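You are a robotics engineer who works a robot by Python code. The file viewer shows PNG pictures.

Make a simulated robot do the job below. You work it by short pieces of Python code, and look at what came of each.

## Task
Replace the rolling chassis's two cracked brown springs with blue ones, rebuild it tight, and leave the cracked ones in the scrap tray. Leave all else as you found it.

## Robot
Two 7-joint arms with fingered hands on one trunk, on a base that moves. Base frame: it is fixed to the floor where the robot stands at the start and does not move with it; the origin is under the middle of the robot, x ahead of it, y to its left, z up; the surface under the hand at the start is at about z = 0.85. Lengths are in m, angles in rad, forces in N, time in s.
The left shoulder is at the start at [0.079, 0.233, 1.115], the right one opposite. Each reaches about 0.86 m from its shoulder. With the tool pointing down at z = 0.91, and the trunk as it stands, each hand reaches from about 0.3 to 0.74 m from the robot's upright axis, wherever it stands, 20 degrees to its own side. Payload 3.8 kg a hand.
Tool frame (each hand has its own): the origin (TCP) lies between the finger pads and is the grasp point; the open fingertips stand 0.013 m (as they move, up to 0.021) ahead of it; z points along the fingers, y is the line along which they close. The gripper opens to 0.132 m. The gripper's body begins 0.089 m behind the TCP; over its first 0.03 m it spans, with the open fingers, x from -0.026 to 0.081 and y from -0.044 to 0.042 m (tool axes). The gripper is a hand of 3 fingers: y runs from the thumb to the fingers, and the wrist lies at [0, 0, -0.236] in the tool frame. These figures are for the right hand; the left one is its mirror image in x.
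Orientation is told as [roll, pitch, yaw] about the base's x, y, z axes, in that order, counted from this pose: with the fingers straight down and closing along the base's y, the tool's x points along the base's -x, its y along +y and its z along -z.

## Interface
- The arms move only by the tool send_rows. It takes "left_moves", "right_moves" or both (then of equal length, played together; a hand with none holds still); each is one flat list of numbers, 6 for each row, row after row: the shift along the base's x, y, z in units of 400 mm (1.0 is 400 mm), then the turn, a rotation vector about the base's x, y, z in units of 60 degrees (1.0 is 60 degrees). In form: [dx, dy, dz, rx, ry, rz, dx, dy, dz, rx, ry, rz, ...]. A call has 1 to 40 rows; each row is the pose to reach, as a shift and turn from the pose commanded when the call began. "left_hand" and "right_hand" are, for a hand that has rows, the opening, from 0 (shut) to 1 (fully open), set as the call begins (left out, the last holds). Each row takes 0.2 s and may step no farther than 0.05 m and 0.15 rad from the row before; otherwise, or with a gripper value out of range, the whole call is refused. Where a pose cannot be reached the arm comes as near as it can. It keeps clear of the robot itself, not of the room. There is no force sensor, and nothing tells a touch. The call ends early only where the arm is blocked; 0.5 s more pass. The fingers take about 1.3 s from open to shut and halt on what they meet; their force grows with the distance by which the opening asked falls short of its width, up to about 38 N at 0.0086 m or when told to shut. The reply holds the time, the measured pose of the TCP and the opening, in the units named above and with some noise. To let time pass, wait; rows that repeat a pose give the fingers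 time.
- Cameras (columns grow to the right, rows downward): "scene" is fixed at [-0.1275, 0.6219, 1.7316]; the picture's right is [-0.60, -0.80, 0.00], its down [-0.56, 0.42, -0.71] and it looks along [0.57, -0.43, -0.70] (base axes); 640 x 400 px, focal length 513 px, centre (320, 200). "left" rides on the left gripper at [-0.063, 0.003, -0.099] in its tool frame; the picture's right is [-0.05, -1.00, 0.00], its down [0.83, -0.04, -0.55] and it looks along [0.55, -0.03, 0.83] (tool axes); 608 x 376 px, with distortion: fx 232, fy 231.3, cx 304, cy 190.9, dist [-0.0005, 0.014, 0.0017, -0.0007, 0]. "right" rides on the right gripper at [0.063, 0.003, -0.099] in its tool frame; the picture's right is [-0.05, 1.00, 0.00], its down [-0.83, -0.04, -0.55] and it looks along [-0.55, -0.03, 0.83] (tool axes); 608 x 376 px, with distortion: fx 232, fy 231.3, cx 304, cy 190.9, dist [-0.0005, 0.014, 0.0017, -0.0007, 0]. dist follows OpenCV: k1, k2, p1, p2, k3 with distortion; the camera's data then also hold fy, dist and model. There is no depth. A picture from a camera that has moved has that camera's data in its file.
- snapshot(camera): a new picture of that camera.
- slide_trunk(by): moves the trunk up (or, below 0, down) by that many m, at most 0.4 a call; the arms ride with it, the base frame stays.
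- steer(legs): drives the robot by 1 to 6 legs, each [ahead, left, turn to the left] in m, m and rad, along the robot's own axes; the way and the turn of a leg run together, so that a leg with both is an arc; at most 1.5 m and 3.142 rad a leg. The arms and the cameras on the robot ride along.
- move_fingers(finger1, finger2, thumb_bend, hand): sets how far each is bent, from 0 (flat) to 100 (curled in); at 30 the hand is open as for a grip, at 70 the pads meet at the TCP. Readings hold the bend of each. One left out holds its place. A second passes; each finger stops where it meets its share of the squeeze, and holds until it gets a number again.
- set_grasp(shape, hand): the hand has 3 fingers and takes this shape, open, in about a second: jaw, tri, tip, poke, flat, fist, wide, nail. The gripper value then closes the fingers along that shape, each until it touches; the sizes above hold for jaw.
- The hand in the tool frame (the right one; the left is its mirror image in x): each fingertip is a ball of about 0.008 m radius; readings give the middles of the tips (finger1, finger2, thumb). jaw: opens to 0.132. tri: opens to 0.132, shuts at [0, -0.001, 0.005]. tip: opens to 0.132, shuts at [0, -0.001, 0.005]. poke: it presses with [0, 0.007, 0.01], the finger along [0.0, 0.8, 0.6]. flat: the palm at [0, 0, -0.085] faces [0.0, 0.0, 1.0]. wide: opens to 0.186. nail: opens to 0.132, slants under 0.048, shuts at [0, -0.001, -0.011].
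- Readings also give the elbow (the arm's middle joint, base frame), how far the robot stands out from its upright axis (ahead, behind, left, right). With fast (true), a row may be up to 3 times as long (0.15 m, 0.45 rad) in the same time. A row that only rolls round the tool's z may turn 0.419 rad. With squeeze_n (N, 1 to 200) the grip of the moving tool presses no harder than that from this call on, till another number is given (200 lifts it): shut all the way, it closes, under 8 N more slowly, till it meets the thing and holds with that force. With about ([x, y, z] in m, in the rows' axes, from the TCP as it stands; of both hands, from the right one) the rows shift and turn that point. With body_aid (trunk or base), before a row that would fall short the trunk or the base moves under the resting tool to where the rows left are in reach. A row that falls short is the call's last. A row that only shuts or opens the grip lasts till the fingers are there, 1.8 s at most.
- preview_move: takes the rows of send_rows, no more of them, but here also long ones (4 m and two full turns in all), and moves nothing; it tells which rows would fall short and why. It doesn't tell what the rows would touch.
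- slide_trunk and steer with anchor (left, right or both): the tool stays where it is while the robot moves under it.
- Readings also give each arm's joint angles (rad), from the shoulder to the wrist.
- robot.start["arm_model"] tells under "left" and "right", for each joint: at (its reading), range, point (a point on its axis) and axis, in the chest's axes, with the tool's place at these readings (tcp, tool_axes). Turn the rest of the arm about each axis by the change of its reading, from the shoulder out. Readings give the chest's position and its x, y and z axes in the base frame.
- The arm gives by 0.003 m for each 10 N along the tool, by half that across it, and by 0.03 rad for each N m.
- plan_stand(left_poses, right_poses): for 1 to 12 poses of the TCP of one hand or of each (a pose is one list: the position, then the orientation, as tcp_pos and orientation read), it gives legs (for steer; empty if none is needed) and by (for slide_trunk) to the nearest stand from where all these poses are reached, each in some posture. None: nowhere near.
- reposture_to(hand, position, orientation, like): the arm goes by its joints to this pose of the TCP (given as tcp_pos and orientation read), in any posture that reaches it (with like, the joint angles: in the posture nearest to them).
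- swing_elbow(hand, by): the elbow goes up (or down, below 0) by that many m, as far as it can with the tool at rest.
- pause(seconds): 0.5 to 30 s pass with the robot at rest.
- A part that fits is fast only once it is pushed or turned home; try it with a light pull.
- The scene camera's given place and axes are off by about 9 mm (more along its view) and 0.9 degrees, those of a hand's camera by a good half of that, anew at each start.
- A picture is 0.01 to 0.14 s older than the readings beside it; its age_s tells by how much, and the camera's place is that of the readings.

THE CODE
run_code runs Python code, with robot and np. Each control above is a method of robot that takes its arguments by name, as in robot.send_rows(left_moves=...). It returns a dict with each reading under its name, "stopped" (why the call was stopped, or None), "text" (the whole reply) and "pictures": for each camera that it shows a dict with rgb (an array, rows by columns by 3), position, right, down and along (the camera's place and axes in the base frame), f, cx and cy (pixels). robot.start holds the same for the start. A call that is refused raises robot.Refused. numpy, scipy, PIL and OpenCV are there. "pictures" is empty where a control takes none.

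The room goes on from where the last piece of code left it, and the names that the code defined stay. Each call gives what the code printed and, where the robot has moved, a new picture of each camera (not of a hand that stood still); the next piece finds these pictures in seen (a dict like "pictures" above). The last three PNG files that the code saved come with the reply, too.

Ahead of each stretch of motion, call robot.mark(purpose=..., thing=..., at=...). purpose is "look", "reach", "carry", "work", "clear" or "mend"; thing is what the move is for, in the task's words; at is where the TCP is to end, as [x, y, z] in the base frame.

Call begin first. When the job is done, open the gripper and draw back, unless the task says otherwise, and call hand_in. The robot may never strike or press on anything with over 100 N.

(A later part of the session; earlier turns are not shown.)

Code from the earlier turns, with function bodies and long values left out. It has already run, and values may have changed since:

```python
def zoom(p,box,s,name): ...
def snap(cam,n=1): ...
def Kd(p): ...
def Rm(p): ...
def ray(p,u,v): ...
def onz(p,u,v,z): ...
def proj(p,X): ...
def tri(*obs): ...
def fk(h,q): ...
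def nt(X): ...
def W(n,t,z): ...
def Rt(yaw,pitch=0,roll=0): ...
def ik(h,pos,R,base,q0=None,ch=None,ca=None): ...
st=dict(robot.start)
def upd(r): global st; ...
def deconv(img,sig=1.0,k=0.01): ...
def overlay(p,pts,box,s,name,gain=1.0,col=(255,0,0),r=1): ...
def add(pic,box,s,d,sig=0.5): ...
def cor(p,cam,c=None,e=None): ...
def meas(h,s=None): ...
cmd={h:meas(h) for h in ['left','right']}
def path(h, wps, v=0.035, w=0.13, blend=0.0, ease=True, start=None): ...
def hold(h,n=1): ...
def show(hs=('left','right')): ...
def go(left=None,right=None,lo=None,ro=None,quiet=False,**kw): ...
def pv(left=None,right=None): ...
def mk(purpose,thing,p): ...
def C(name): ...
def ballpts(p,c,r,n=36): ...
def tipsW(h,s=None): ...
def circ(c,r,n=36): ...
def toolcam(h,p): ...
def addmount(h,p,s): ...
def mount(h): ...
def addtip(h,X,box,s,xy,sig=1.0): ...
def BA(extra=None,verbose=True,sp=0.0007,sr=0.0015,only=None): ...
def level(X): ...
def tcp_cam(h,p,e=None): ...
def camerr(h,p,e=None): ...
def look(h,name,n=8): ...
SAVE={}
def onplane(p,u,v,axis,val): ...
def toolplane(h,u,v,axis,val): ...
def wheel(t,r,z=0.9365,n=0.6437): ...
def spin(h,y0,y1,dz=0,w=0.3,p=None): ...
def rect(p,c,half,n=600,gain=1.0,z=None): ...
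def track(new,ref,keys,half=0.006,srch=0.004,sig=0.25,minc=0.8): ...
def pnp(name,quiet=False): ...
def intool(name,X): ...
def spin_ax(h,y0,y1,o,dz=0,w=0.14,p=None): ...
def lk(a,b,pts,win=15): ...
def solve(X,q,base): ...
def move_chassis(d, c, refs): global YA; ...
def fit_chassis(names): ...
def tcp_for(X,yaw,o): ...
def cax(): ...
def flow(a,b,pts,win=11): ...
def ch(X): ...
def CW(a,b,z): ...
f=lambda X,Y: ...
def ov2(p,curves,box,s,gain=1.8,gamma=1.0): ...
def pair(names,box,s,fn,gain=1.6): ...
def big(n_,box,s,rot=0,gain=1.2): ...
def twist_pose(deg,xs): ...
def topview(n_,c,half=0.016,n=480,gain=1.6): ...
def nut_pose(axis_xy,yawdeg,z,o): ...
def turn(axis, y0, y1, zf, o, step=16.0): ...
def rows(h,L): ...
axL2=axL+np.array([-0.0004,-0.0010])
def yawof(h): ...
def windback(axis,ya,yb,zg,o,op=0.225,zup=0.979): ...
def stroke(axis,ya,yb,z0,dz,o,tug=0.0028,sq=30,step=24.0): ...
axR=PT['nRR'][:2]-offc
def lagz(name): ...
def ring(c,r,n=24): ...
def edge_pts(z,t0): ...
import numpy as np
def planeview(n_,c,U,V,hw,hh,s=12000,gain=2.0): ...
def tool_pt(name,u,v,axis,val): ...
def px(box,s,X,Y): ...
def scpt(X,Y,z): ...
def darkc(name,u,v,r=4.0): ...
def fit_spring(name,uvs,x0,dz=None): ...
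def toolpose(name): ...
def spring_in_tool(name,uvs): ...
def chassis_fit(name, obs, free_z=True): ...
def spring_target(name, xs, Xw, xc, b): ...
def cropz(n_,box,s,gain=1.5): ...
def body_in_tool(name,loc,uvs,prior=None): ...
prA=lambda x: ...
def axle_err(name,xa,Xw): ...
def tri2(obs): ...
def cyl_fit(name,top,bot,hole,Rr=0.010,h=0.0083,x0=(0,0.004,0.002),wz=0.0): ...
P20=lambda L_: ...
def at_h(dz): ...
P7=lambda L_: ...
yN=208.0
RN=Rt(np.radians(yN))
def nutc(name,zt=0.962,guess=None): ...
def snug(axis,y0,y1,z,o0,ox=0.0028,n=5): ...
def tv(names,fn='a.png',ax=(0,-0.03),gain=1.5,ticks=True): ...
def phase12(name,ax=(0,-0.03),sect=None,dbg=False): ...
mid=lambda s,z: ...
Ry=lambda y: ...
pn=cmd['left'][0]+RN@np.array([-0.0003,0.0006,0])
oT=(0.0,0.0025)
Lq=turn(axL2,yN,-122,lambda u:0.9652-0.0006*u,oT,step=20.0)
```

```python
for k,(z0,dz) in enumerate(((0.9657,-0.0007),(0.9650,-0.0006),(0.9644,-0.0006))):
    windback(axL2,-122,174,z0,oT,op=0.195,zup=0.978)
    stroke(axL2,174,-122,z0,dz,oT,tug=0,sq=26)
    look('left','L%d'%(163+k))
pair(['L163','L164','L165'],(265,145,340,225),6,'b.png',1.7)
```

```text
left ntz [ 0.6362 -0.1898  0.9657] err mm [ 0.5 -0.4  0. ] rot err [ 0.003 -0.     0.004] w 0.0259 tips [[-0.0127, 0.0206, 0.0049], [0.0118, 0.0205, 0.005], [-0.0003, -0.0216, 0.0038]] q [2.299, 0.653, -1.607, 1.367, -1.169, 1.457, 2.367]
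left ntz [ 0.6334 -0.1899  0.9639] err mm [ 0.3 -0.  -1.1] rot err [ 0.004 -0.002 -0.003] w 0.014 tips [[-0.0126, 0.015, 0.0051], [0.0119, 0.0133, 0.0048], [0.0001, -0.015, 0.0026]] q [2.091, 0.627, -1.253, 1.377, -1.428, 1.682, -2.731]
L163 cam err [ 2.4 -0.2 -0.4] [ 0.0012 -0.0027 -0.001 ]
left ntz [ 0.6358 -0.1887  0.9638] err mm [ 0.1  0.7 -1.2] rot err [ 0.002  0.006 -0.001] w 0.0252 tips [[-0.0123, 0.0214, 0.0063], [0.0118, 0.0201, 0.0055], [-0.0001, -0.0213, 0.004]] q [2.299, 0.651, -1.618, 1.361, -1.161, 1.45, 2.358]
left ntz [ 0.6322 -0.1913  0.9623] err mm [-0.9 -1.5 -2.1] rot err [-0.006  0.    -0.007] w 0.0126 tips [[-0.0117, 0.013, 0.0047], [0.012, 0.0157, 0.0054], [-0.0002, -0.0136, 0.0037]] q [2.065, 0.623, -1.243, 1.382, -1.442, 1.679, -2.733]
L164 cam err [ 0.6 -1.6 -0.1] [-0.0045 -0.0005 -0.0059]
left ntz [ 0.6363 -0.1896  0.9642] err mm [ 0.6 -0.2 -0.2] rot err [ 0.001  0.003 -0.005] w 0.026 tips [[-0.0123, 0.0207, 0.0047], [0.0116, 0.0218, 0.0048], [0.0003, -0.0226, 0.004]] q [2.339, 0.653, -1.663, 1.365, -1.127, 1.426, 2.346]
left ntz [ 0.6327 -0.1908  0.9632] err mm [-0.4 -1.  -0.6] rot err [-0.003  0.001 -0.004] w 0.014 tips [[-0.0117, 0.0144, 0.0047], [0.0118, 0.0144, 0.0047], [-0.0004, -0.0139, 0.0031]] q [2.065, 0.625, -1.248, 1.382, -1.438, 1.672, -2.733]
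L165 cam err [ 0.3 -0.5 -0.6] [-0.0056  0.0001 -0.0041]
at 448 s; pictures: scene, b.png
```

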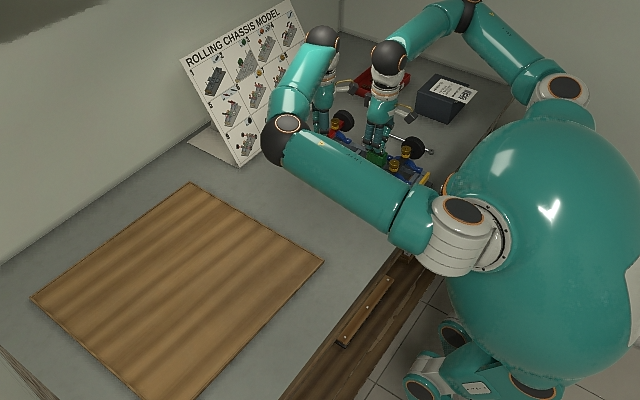

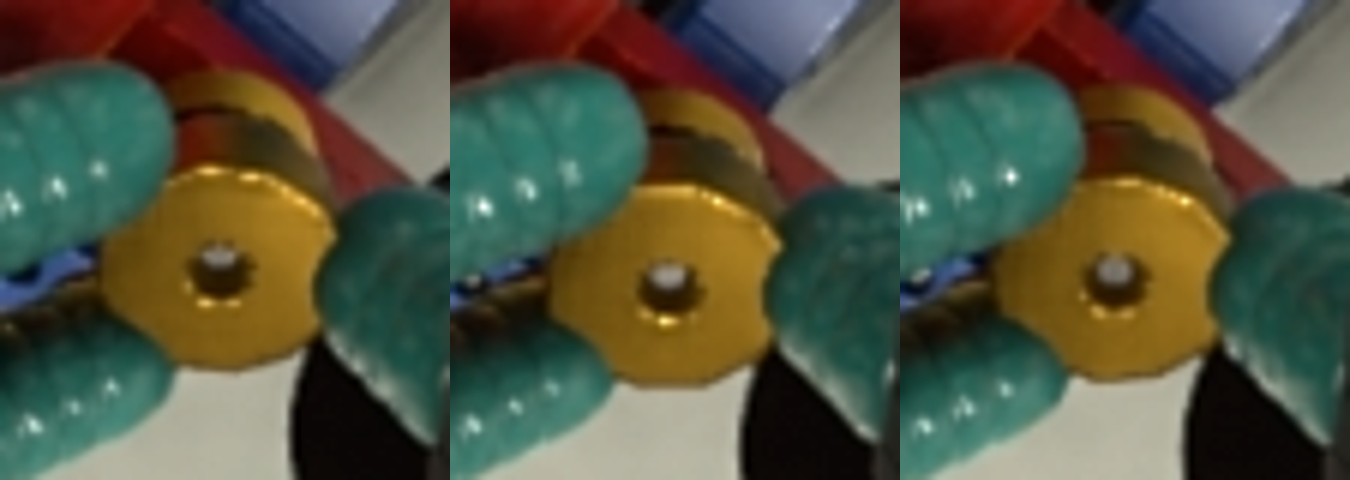

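```python
mk('work','left nut',nut_pose(axL2,-75,0.9635,oT)[0])
windback(axL2,-122,174,0.9638,oT,op=0.195,zup=0.977)
go(left=hold('left',2),lo=0.02,squeeze_n=20,quiet=True)
look('left','L166')
go(left=turn(axL2,174,-75,lambda u:0.9638-0.0005*u,oT,step=20.0),fast=True)
look('left','L167')
pair(['L166','L167'],(265,145,340,225),8,'b.png',1.6)
for n_ in ('L166','L167'): print(n_,phase12(n_,(0,0.03)))
```

```text
left ntz [ 0.637  -0.1894  0.9623] err mm [ 1.3  0.  -1.5] rot err [ 0.002 -0.003  0.003] w 0.0261 tips [[-0.0122, 0.0194, 0.0051], [0.0119, 0.021, 0.0053], [0.0001, -0.0218, 0.0039]] q [2.334, 0.651, -1.677, 1.372, -1.127, 1.408, 2.354]
L166 cam err [ 1.1 -0.6 -1.1] [ 0.0013 -0.002   0.0051]
left ntz [ 0.6328 -0.1923  0.9618] err mm [ 0.6 -0.7 -1.5] rot err [-0.002 -0.006 -0.002] w 0.0145 tips [[-0.0123, 0.0136, 0.0043], [0.0119, 0.0151, 0.0055], [0.0, -0.0147, 0.0032]] q [2.122, 0.634, -1.318, 1.388, -1.389, 1.63, -1.906]
L167 cam err [ 1.4 -0.6 -1.2] [ 0.0003 -0.0073  0.0024]
L166 (np.float64(0.3), np.float64(10.86), np.float64(2.33), 179, (251, 223))
L167 (np.float64(8.8), np.float64(11.03), np.float64(2.36), 166, (237, 231))
at 457 s; pictures: scene, left, b.png
```

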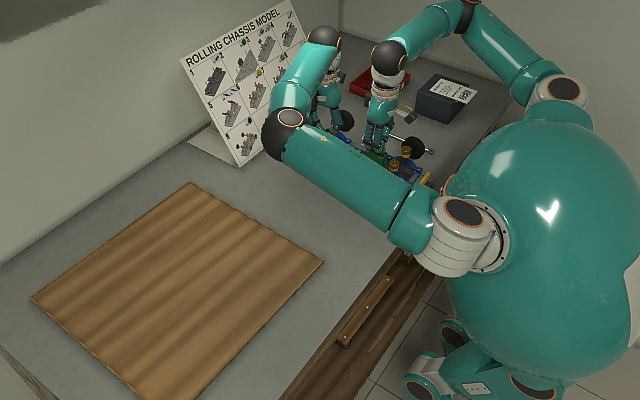

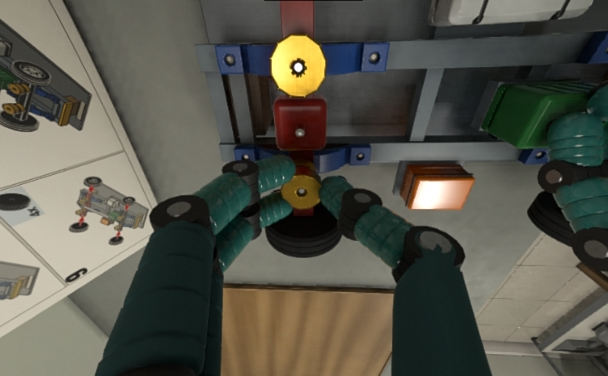

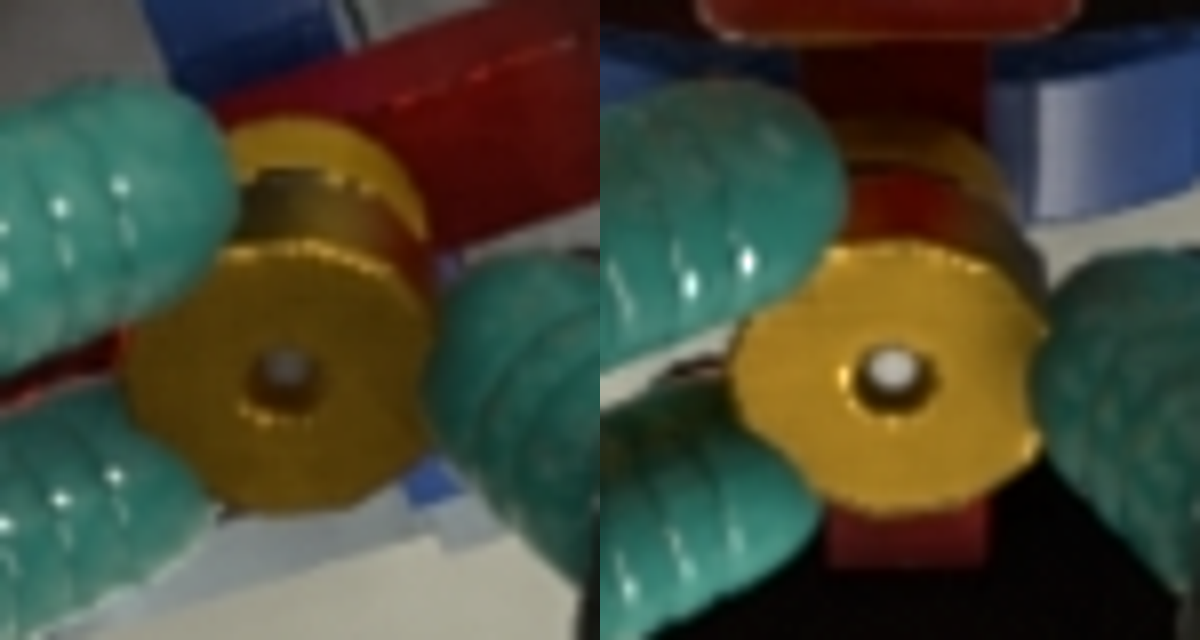

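```python
go(left=turn(axL2,-75,-120,lambda u:0.9633,oT,step=18.0),fast=True)
look('left','L168')
pair(['L142','L167','L168'],(265,145,340,225),6,'b.png',1.6)
print(phase12('L168',(0,0.03)),phase12('L168',(0,-0.03)))
```

```text
left ntz [ 0.6336 -0.1907  0.9626] err mm [ 0.6 -0.8 -0.7] rot err [-0.004 -0.003  0.002] w 0.0145 tips [[-0.0123, 0.0136, 0.0043], [0.0127, 0.0141, 0.0051], [0.0, -0.0147, 0.0032]] q [2.089, 0.632, -1.267, 1.386, -1.421, 1.662, -2.691]
L168 cam err [ 1.5 -1.  -0.3] [-0.0045 -0.0015  0.0025]
(np.float64(16.9), np.float64(10.73), np.float64(2.09), 172, (249, 227)) (np.float64(18.6), np.float64(10.94), np.float64(1.09), 180, (258, 226))
at 458 s; pictures: scene, left, b.png
```

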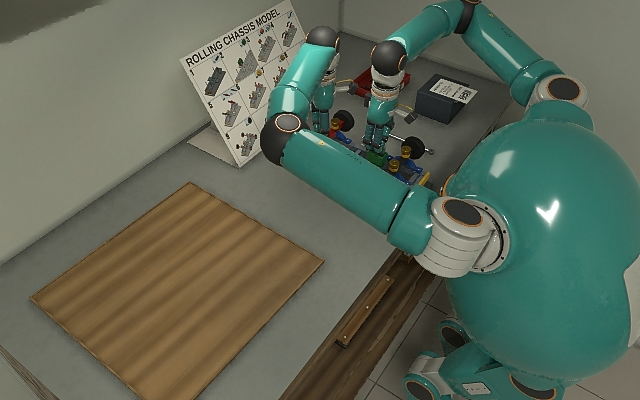

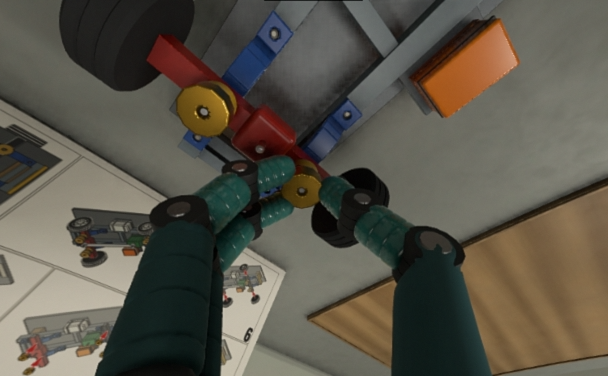

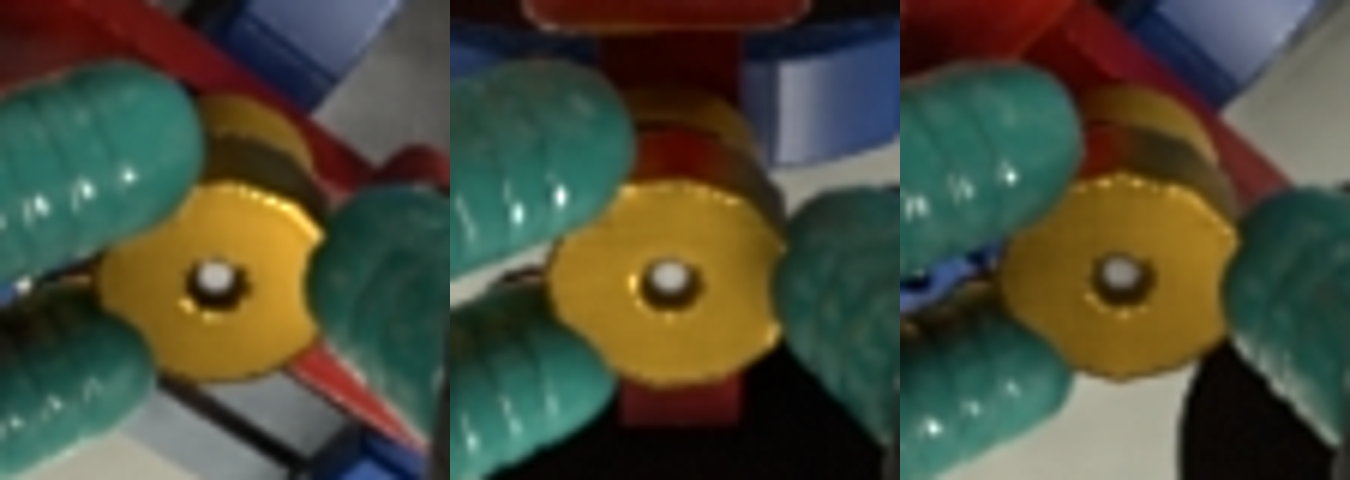

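```python
mk('work','left nut',nut_pose(axL2,-65,0.9622,oT)[0])
L=[nut_pose(axL2,-120,0.9645,oT),nut_pose(axL2,-116,0.972,oT),nut_pose(axL2,-98,0.975,oT),nut_pose(axL2,-74,0.975,oT),nut_pose(axL2,-52,0.973,oT),nut_pose(axL2,-42,0.968,oT),nut_pose(axL2,-42,0.9622,oT)]
go(left=L,lo=0.2,fast=True,squeeze_n=200)
look('left','L169')
upd(robot.move_fingers(finger1=74,finger2=69,thumb_bend=80,hand='left')); show(('left',))
look('left','L170')
snug(axL2,-42,-64,0.9622,oT,ox=0.0027,n=4)
look('left','L171'); tv(['L169','L170','L171'],ax=(0,0.03),gain=1.2)
print(st['left_bend'],np.degrees(st['left_orientation'][2]))
for n_ in ('L169','L170','L171'): print(n_,phase12(n_,(0,0.03)))
```

```text
left ntz [ 0.6342 -0.1933  0.9627] err mm [ 1.6 -0.3  0.5] rot err [ 0.    -0.004 -0.001] w 0.027 tips [[-0.012, 0.0216, 0.0044], [0.0116, 0.0215, 0.0053], [0.0006, -0.0223, 0.004]] q [2.124, 0.628, -1.337, 1.374, -1.379, 1.616, -1.34]
L169 cam err [ 1.3 -0.2 -0.9] [ 0.0015 -0.0035  0.0025]
left ntz [ 0.6309 -0.1962  0.9632] err mm [-1.7 -3.2  1. ] rot err [ 0.002 -0.005 -0.006] w 0.013 tips [[-0.0117, 0.0147, 0.0048], [0.0128, 0.0181, 0.0082], [-0.0003, -0.0115, 0.0033]] q [2.126, 0.625, -1.339, 1.377, -1.379, 1.616, -1.339]
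L170 cam err [-0.8 -2.4 -0.9] [ 0.0022 -0.0049 -0.005 ]
left ntz [ 0.6299 -0.1944  0.964 ] err mm [-2.8  0.4  1.8] rot err [ 0.001 -0.005  0.002] w 0.0125 tips [[-0.0118, 0.0128, 0.0057], [0.0128, 0.0181, 0.0082], [0.0, -0.0113, 0.0029]] q [2.11, 0.623, -1.312, 1.382, -1.396, 1.632, -1.71]
L171 cam err [-2.   0.5  1. ] [ 0.0002 -0.0066  0.0011]
[67.0, 63.0, 67.0] -63.88479415708679
L169 (np.float64(15.3), np.float64(10.83), np.float64(1.77), 180, (261, 218))
L170 (np.float64(14.6), np.float64(10.74), np.float64(1.99), 145, (251, 225))
L171 (np.float64(28.6), np.float64(11.22), np.float64(2.34), 156, (225, 240))
at 463 s; pictures: scene, left, a.png
```

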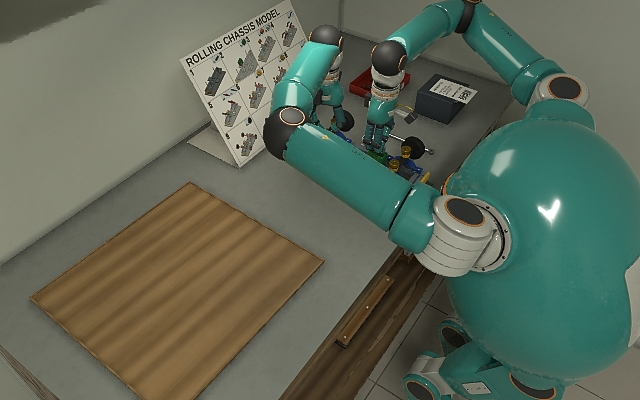

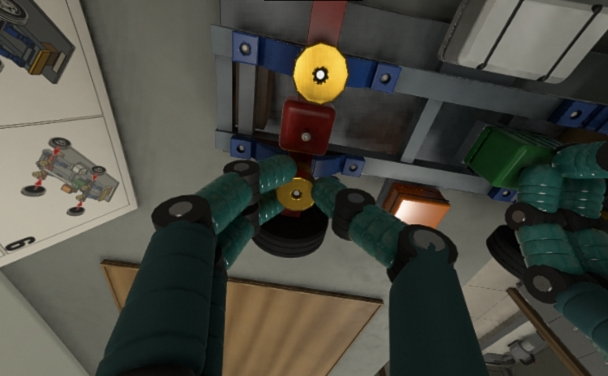

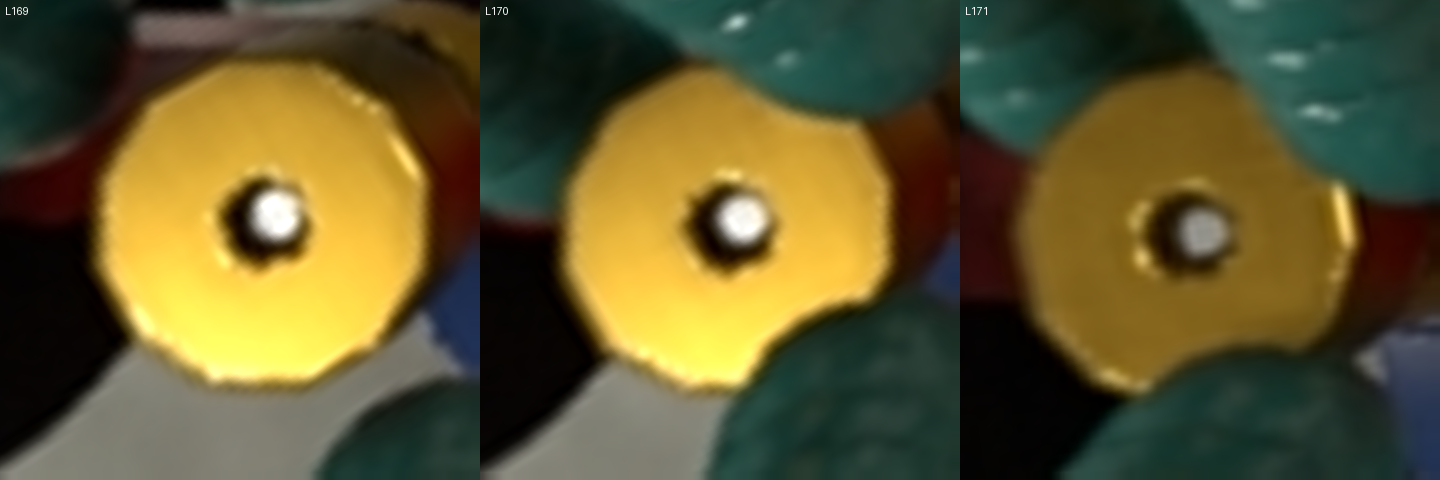

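```python
snug(axL2,-64,-82,0.9608,(0.0027,0.0025),ox=0.0027,n=3)
look('left','L172'); tv(['L171','L172'],ax=(0,0.03),gain=1.4)
print(st['left_bend'],np.degrees(st['left_orientation'][2]),phase12('L172',(0,0.03)))
```

```text
left ntz [ 0.6299 -0.1933  0.9623] err mm [-1.9  0.7  1.5] rot err [-0.001  0.001  0.003] w 0.0124 tips [[-0.0118, 0.0128, 0.0057], [0.0128, 0.0181, 0.0082], [0.0011, -0.0119, 0.0033]] q [2.121, 0.63, -1.318, 1.386, -1.384, 1.632, -2.021]
L172 cam err [-1.9  0.5  2.5] [-0.0008 -0.0004  0.0059]
[67.0, 63.0, 67.0] -81.81837314468156 (np.float64(19.6), np.float64(11.16), np.float64(2.05), 156, (227, 240))
at 464 s; pictures: scene, left, a.png
```

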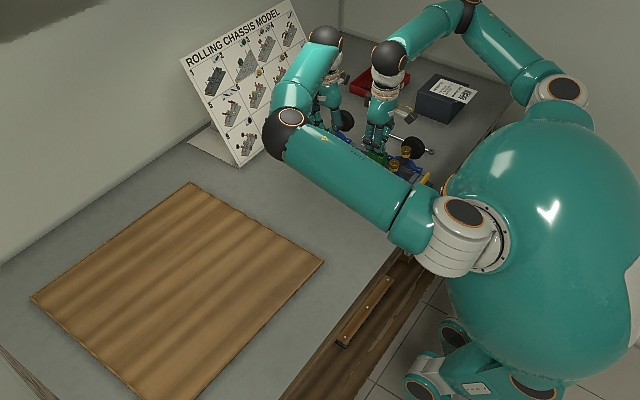

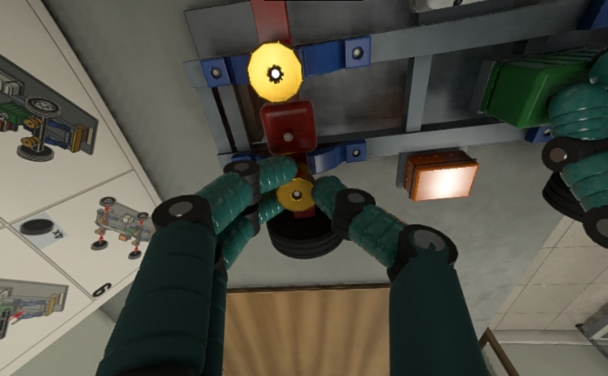

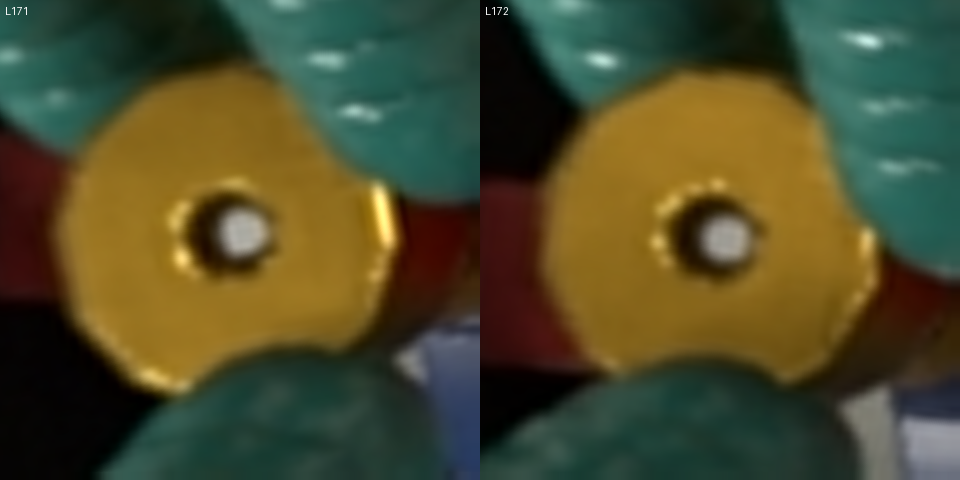

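```python
snug(axL2,-82,-106,0.9608,(0.0027,0.0025),ox=0.0027,n=4)
look('left','L173'); tv(['L172','L173'],ax=(0,0.03),gain=1.4)
print(st['left_bend'],np.degrees(st['left_orientation'][2]),phase12('L173',(0,0.03)))
```

```text
left ntz [ 0.6296 -0.1909  0.9628] err mm [-1.6  1.7  2. ] rot err [0.002 0.002 0.006] w 0.0124 tips [[-0.0118, 0.0128, 0.0057], [0.0128, 0.0181, 0.0082], [0.0011, -0.0119, 0.0033]] q [2.103, 0.63, -1.292, 1.389, -1.403, 1.651, -2.436]
L173 cam err [-1.   0.4  0.5] [0.0002 0.0002 0.0062]
[67.0, 63.0, 67.0] -105.65341742212381 (np.float64(6.8), np.float64(10.84), np.float64(2.23), 155, (258, 243))
at 465 s; pictures: scene, left, a.png
```

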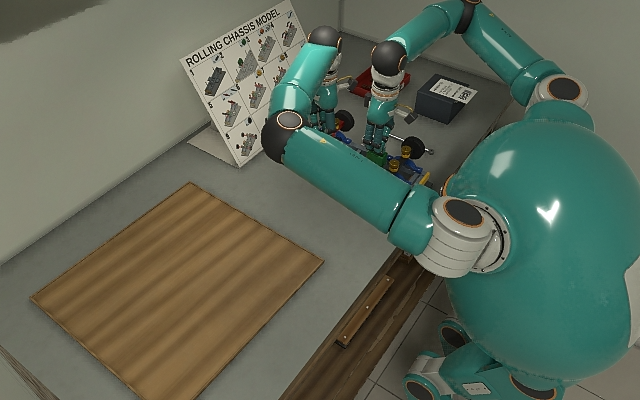

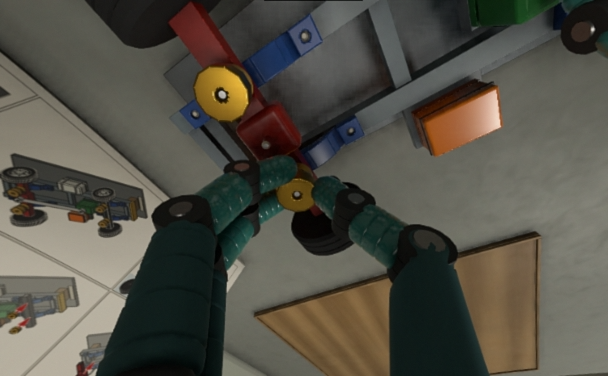

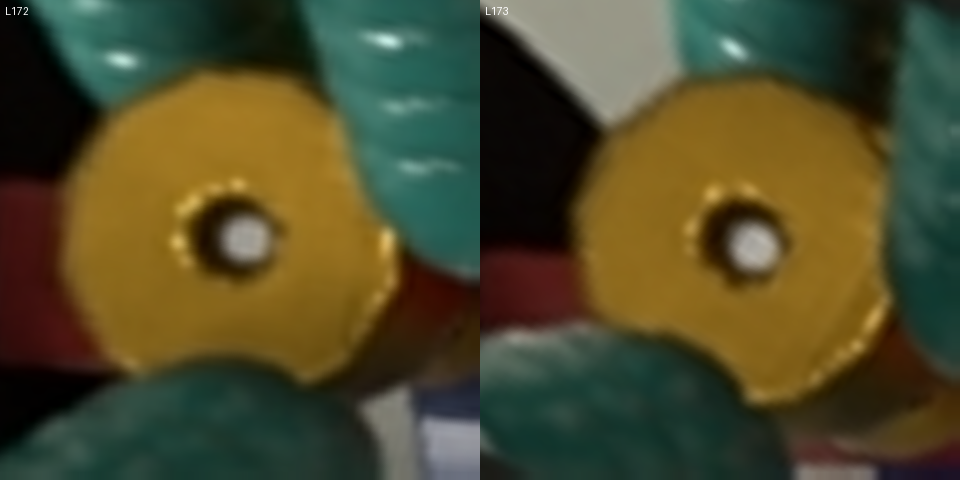

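```python
pair(['L170','L171','L172','L173'],(272,170,322,220),7,'b.png',1.5)
pair(['L146','L147','L152','L153'],(272,168,322,218),7,'a.png',1.3)
for n_ in ('L161','L163','L164','L165','L167','L168','L169','L170','L171','L172','L173','L145','L146','L147','L148','L151','L152','L153','L154'):
    c_,s_=SAVE[n_]; P_,R_=c_['left']; yawc=np.degrees(np.arctan2(-R_[1,0],-R_[0,0])); P2,R2=toolpose(n_)
    lag=np.radians((np.degrees(np.arctan2(-R2[1,0],-R2[0,0]))-yawc+180)%360-180)
    print(n_,round(yawc),'lag',np.round(np.radians((np.degrees(s_['left_orientation'][2])-yawc+180)%360-180),4),round(lag,4),'q7',s_['left_joint angles'][6])
```

```text
L161 -122 lag 0.0003 0.0018 q7 -2.733
L163 -122 lag -0.0027 -0.001 q7 -2.731
L164 -122 lag -0.0067 -0.0059 q7 -2.733
L165 -122 lag -0.0037 -0.0041 q7 -2.733
L167 -75 lag -0.002 0.0024 q7 -1.906
L168 -120 lag 0.0024 0.0025 q7 -2.691
L169 -42 lag -0.001 0.0025 q7 -1.34
L170 -42 lag -0.006 -0.005 q7 -1.339
L171 -64 lag 0.002 0.001 q7 -1.71
L172 -82 lag 0.0032 0.0059 q7 -2.021
L173 -106 lag 0.006 0.0062 q7 -2.436
L145 -35 lag -0.0011 0.0 q7 -1.234
L146 -35 lag -0.0031 -0.0017 q7 -1.232
L147 -55 lag 0.0079 0.0105 q7 -1.566
L148 -73 lag 0.0051 0.0071 q7 -1.88
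L151 -56 lag 0.0024 0.0038 q7 -1.6
L152 -56 lag -0.0046 -0.0013 q7 -1.588
L153 -74 lag 0.0025 0.005 q7 -1.897
L154 -74 lag 0.0005 0.0019 q7 -1.909
at 465 s; pictures: b.png, a.png
```

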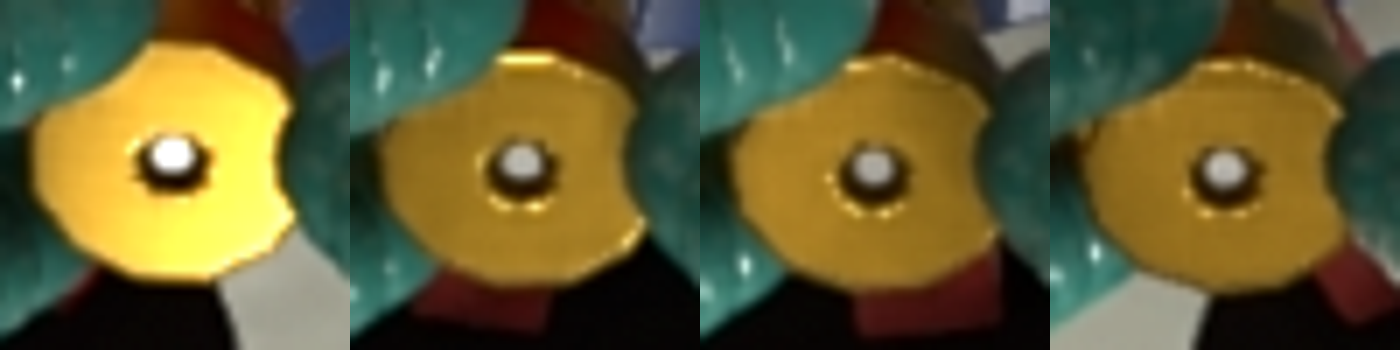

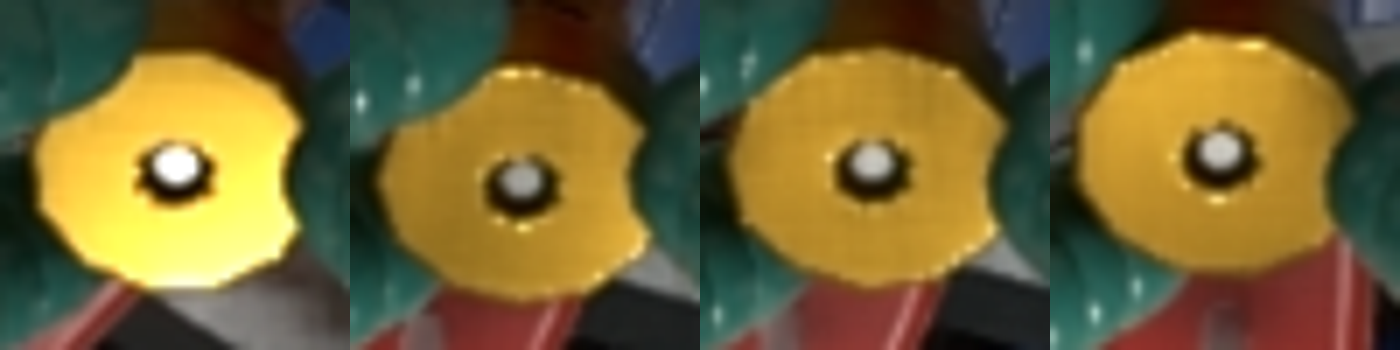

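```python
snug(axL2,-106,-121,0.9608,(0.0027,0.0025),ox=0.0027,n=3)
look('left','L174'); pair(['L172','L173','L174'],(272,170,322,220),9,'b.png',1.5)
print(st['left_bend'],np.degrees(st['left_orientation'][2]),phase12('L174',(0,0.03)))
```

```text
left ntz [ 0.6294 -0.1912  0.9617] err mm [-1.6  0.5  0.9] rot err [-0.001 -0.002  0.014] w 0.0124 tips [[-0.0118, 0.0128, 0.0057], [0.0128, 0.0181, 0.0082], [0.0011, -0.0119, 0.0033]] q [2.093, 0.632, -1.276, 1.396, -1.415, 1.658, -2.688]
L174 cam err [ 0.   1.  -0.2] [-0.0016 -0.0026  0.0148]
[67.0, 63.0, 67.0] -120.20654541844671 (np.float64(21.0), np.float64(10.43), np.float64(1.91), 155, (266, 239))
at 466 s; pictures: scene, left, b.png
```

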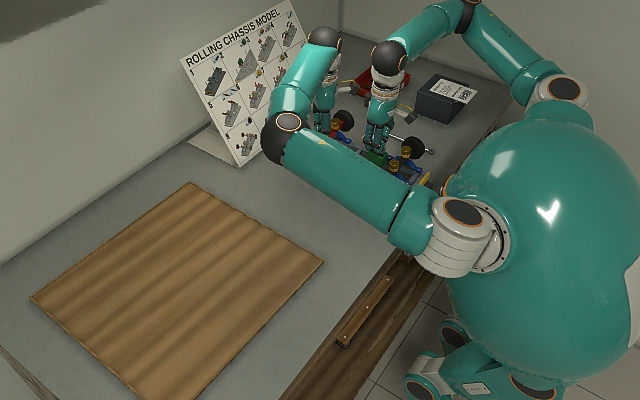

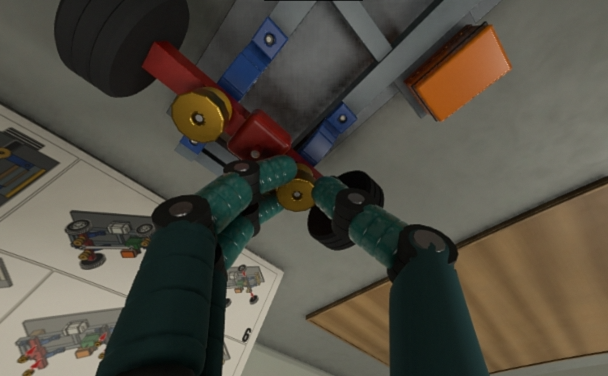

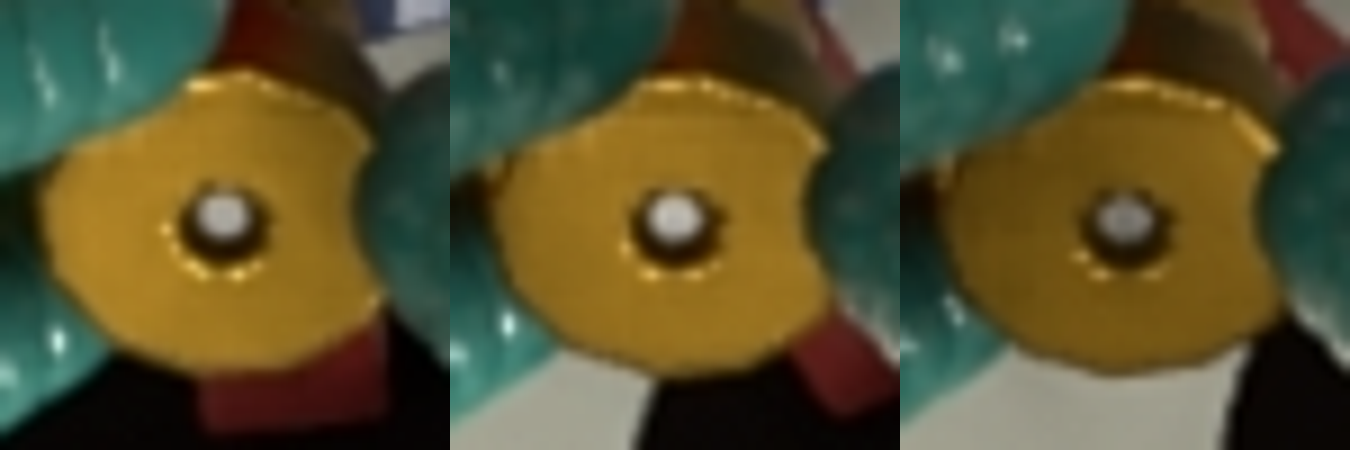

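```python
pinT=intool('L174',CW(0,0,0.9535)); print('pin top in tool',pinT,'nut top',intool('L174',CW(0,0.03,0.962)))
print([ (j['range']) for j in robot.start['arm_model']['left']['joints']] if 'joints' in robot.start['arm_model']['left'] else robot.start['arm_model']['left'].keys())
print(np.linalg.norm(pinT-np.array(st['left_fingertips'][0])))
cropz('L174',(215,120,335,220),8,1.8).save('a.png')
print(st["left joints allow a turn about the tool's z of"] if "left joints allow a turn about the tool's z of" in st else '')
```

```text
pin top in tool [-0.0177  0.0262  0.0072] nut top [ 0.002   0.0036 -0.0014]
dict_keys(['at', 'range', 'point', 'axis', 'slides', 'tcp', 'tool_axes'])
0.014681504321843444
[0.175, -6.283]
at 466 s; pictures: a.png
```

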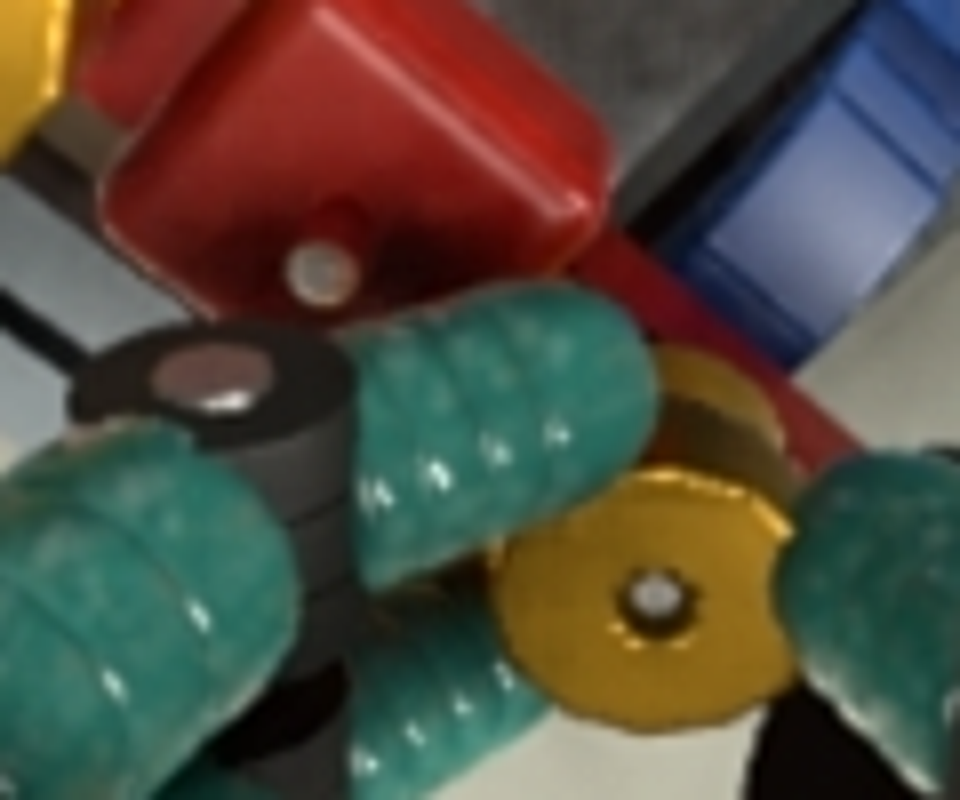

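```python
mk('work','left nut',nut_pose(axL2,-65,0.961,oT)[0])
L=[nut_pose(axL2,-120,0.9635,(0.001,0.0025)),nut_pose(axL2,-117,0.972,oT),nut_pose(axL2,-100,0.976,oT),nut_pose(axL2,-76,0.976,oT),nut_pose(axL2,-54,0.974,oT),nut_pose(axL2,-44,0.968,oT),nut_pose(axL2,-44,0.9622,oT)]
go(left=L,lo=0.2,fast=True)
look('left','L175'); print(phase12('L175',(0,0.03)))
if min(t[1] for t in st['left_fingertips'][:2])>0.018:
    upd(robot.move_fingers(finger1=74,finger2=69,thumb_bend=80,hand='left')); show(('left',))
    look('left','L176')
    go(left=[nut_pose(axL2,y,z,(x,0.0025)) for y,z,x in ((-48,0.9618,0.0014),(-53,0.9614,0.0027),(-58,0.961,0.0027),(-63,0.9608,0.0027))])
    look('left','L177'); tv(['L175','L176','L177'],ax=(0,0.03),gain=1.2)
    print(st['left_bend'],np.degrees(st['left_orientation'][2]))
    for n_ in ('L176','L177'): print(n_,phase12(n_,(0,0.03)))
```

```text
left ntz [ 0.6327 -0.1924  0.9616] err mm [ 0.2  0.5 -0.6] rot err [-0.001 -0.     0.002] w 0.0264 tips [[-0.012, 0.0212, 0.0053], [0.0119, 0.0227, 0.0047], [0.0, -0.023, 0.0047]] q [2.142, 0.635, -1.354, 1.381, -1.361, 1.607, -1.372]
L175 cam err [ 0.2 -0.  -0.8] [-0.0003 -0.0031  0.0046]
(np.float64(22.5), np.float64(10.85), np.float64(1.94), 180, (247, 227))
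left ntz [ 0.6308 -0.1943  0.9628] err mm [-1.8 -1.4  0.6] rot err [ 0.001 -0.002 -0.003] w 0.0158 tips [[-0.0124, 0.017, 0.0058], [0.0127, 0.0168, 0.0076], [-0.0004, -0.011, 0.0034]] q [2.143, 0.634, -1.354, 1.386, -1.361, 1.607, -1.368]
L176 cam err [-1.7  0.1 -0.2] [-0.0008 -0.0049 -0.0012]
left ntz [ 0.6297 -0.1962  0.9606] err mm [-3.1 -1.4 -0.2] rot err [ 0.008 -0.004  0.008] w 0.0123 tips [[-0.0117, 0.0136, 0.0049], [0.0116, 0.0202, 0.0092], [-0.0005, -0.0098, 0.0016]] q [2.129, 0.623, -1.335, 1.382, -1.381, 1.625, -1.682]
L177 cam err [-3.  -0.8  0.3] [ 0.008  -0.0057  0.0081]
[66.0, 62.0, 67.0] -62.5669912282859
L176 (np.float64(22.0), np.float64(10.81), np.float64(2.08), 159, (226, 225))
L177 (np.float64(26.5), np.float64(11.13), np.float64(2.05), 157, (236, 238))
at 469 s; pictures: scene, left, a.png
```

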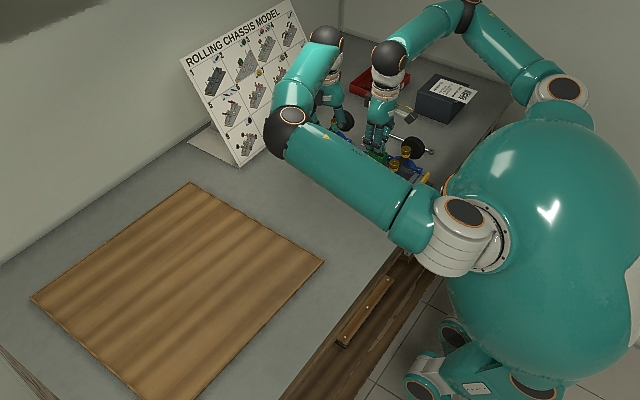

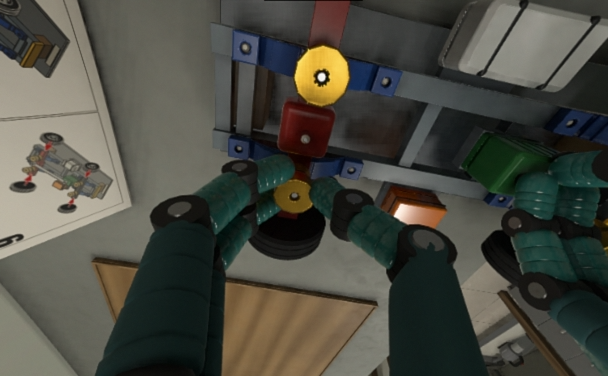

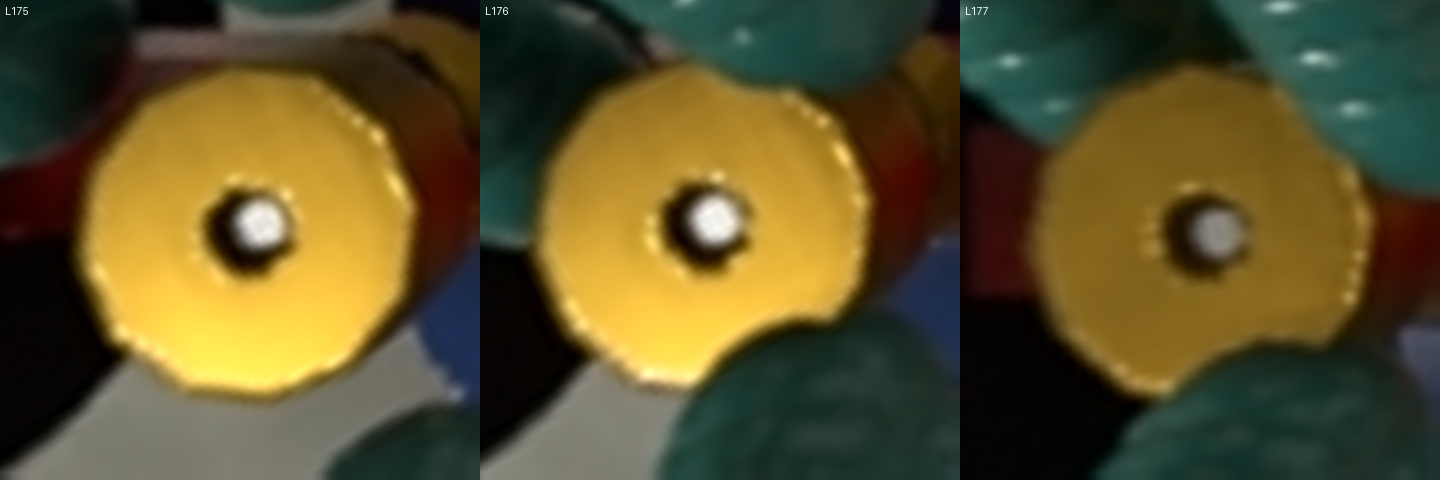

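```python
mk('work','right nut',nut_pose(axR,-60,0.961,oT)[0])
m_=lambda s:axL2*(1-s)+axR*s
L=[nut_pose(axL2,-63,0.9625,(0.001,0.0025)),nut_pose(axL2,-62,0.971,oT),nut_pose(m_(0.03),-60,0.980,oT),nut_pose(m_(0.25),-55,0.985,oT),nut_pose(m_(0.6),-47,0.985,oT),nut_pose(m_(0.9),-41,0.983,oT),nut_pose(axR,-38,0.977,oT),nut_pose(axR,-38,0.969,oT),nut_pose(axR,-38,0.9622,oT)]
go(left=L,lo=0.2)
look('left','L178'); print(phase12('L178'),phase12('L178',(0,0.03)))
if min(t[1] for t in st['left_fingertips'][:2])>0.018:
    upd(robot.move_fingers(finger1=74,finger2=69,thumb_bend=80,hand='left')); show(('left',))
    look('left','L179')
    go(left=[nut_pose(axR,y,z,(x,0.0025)) for y,z,x in ((-42,0.9622,0.0014),(-47,0.962,0.0027),(-52,0.9615,0.0027),(-58,0.961,0.0027))])
    look('left','L180'); tv(['L178','L179','L180'],gain=1.1)
    print(st['left_bend'],np.degrees(st['left_orientation'][2]))
    for n_ in ('L179','L180'): print(n_,phase12(n_))
```

```text
left ntz [ 0.6353 -0.2541  0.9628] err mm [ 0.8 -1.1  0.6] rot err [ 0.004 -0.002 -0.005] w 0.0258 tips [[-0.0123, 0.0209, 0.0064], [0.0122, 0.0223, 0.0053], [-0.0003, -0.0221, 0.004]] q [2.182, 0.442, -1.36, 1.159, -1.368, 1.62, -1.295]
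L178 cam err [ 0.2 -0.   0. ] [ 0.0041 -0.0034 -0.0035]
(np.float64(20.3), np.float64(10.71), np.float64(1.2), 180, (253, 236)) (np.float64(26.5), np.float64(11.28), np.float64(2.46), 180, (245, 236))
left ntz [ 0.6326 -0.2549  0.9623] err mm [-1.8 -1.9  0.1] rot err [ 0.005 -0.004 -0.006] w 0.0154 tips [[-0.0119, 0.017, 0.006], [0.0122, 0.0176, 0.0072], [-0.0005, -0.0109, 0.0024]] q [2.183, 0.44, -1.36, 1.164, -1.367, 1.62, -1.29]
L179 cam err [-1.3 -1.6  0.7] [ 0.0056 -0.0027 -0.0045]
left ntz [ 0.6315 -0.2571  0.9613] err mm [-3.3 -2.2  0.3] rot err [ 0.002 -0.     0.007] w 0.0128 tips [[-0.0124, 0.0145, 0.0057], [0.0111, 0.0187, 0.0086], [-0.0003, -0.01, 0.0017]] q [2.173, 0.435, -1.34, 1.161, -1.382, 1.63, -1.623]
L180 cam err [-1.6 -1.5  1.7] [ 0.0048 -0.0028  0.0087]
[66.0, 62.0, 67.0] -57.582258410647725
L179 (np.float64(16.9), np.float64(10.86), np.float64(1.96), 160, (243, 221))
L180 (np.float64(18.8), np.float64(11.08), np.float64(2.19), 158, (242, 224))
at 474 s; pictures: scene, left, a.png
```

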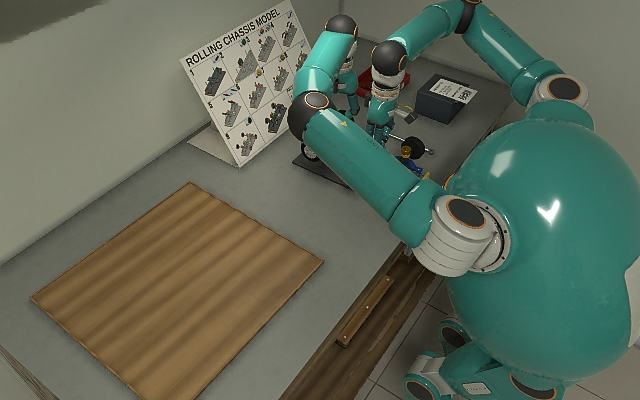

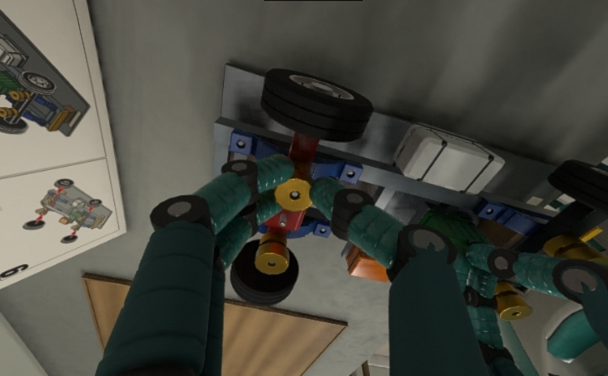

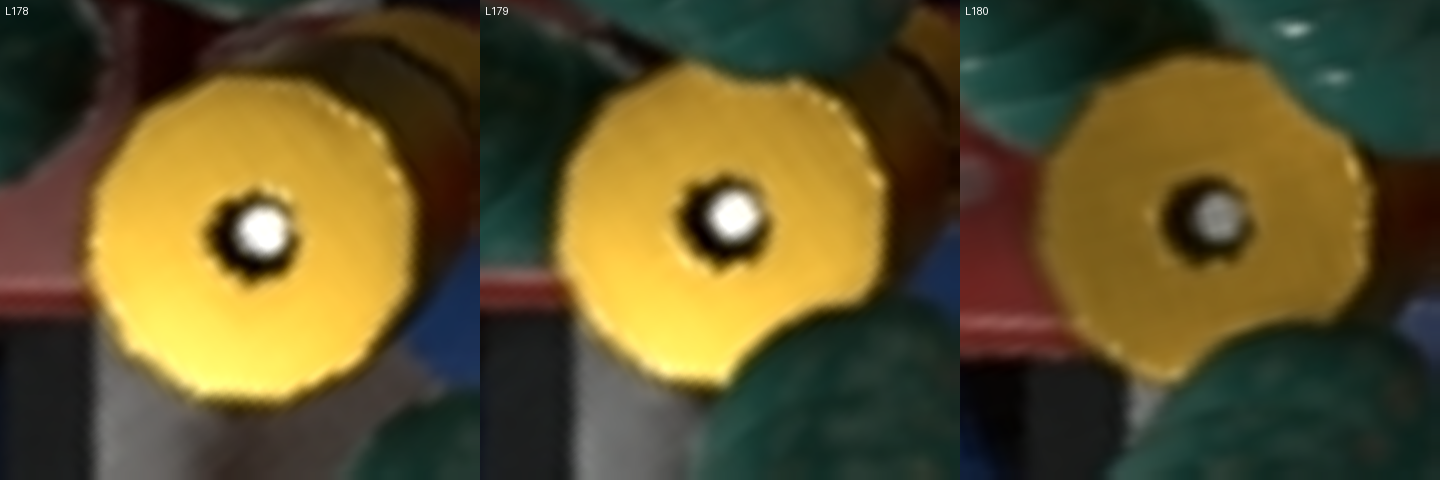

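```python
go(left=[nut_pose(axR,y,z,(x,0.0025)) for y,z,x in ((-63,0.9606,0.0025),(-68,0.9603,0.0023),(-72,0.9602,0.0022))])
look('left','L181'); tv(['L180','L181'],gain=1.3)
print(st['left_bend'],np.degrees(st['left_orientation'][2]),phase12('L181'))
```

```text
left ntz [ 0.6292 -0.257   0.9614] err mm [-4.9 -3.1  1.2] rot err [ 0.004 -0.001 -0.001] w 0.0015 tips [[-0.012, 0.0057, 0.0028], [0.0125, 0.0199, 0.0087], [0.0001, -0.0068, 0.0001]] q [2.164, 0.431, -1.326, 1.168, -1.395, 1.637, -1.868]
L181 cam err [-3.7 -3.2  0.3] [ 0.0046 -0.0026 -0.0006]
[72.0, 61.0, 68.0] -72.07809062745756 (np.float64(21.5), np.float64(10.14), np.float64(1.3), 129, (230, 225))
at 475 s; pictures: scene, left, a.png
```

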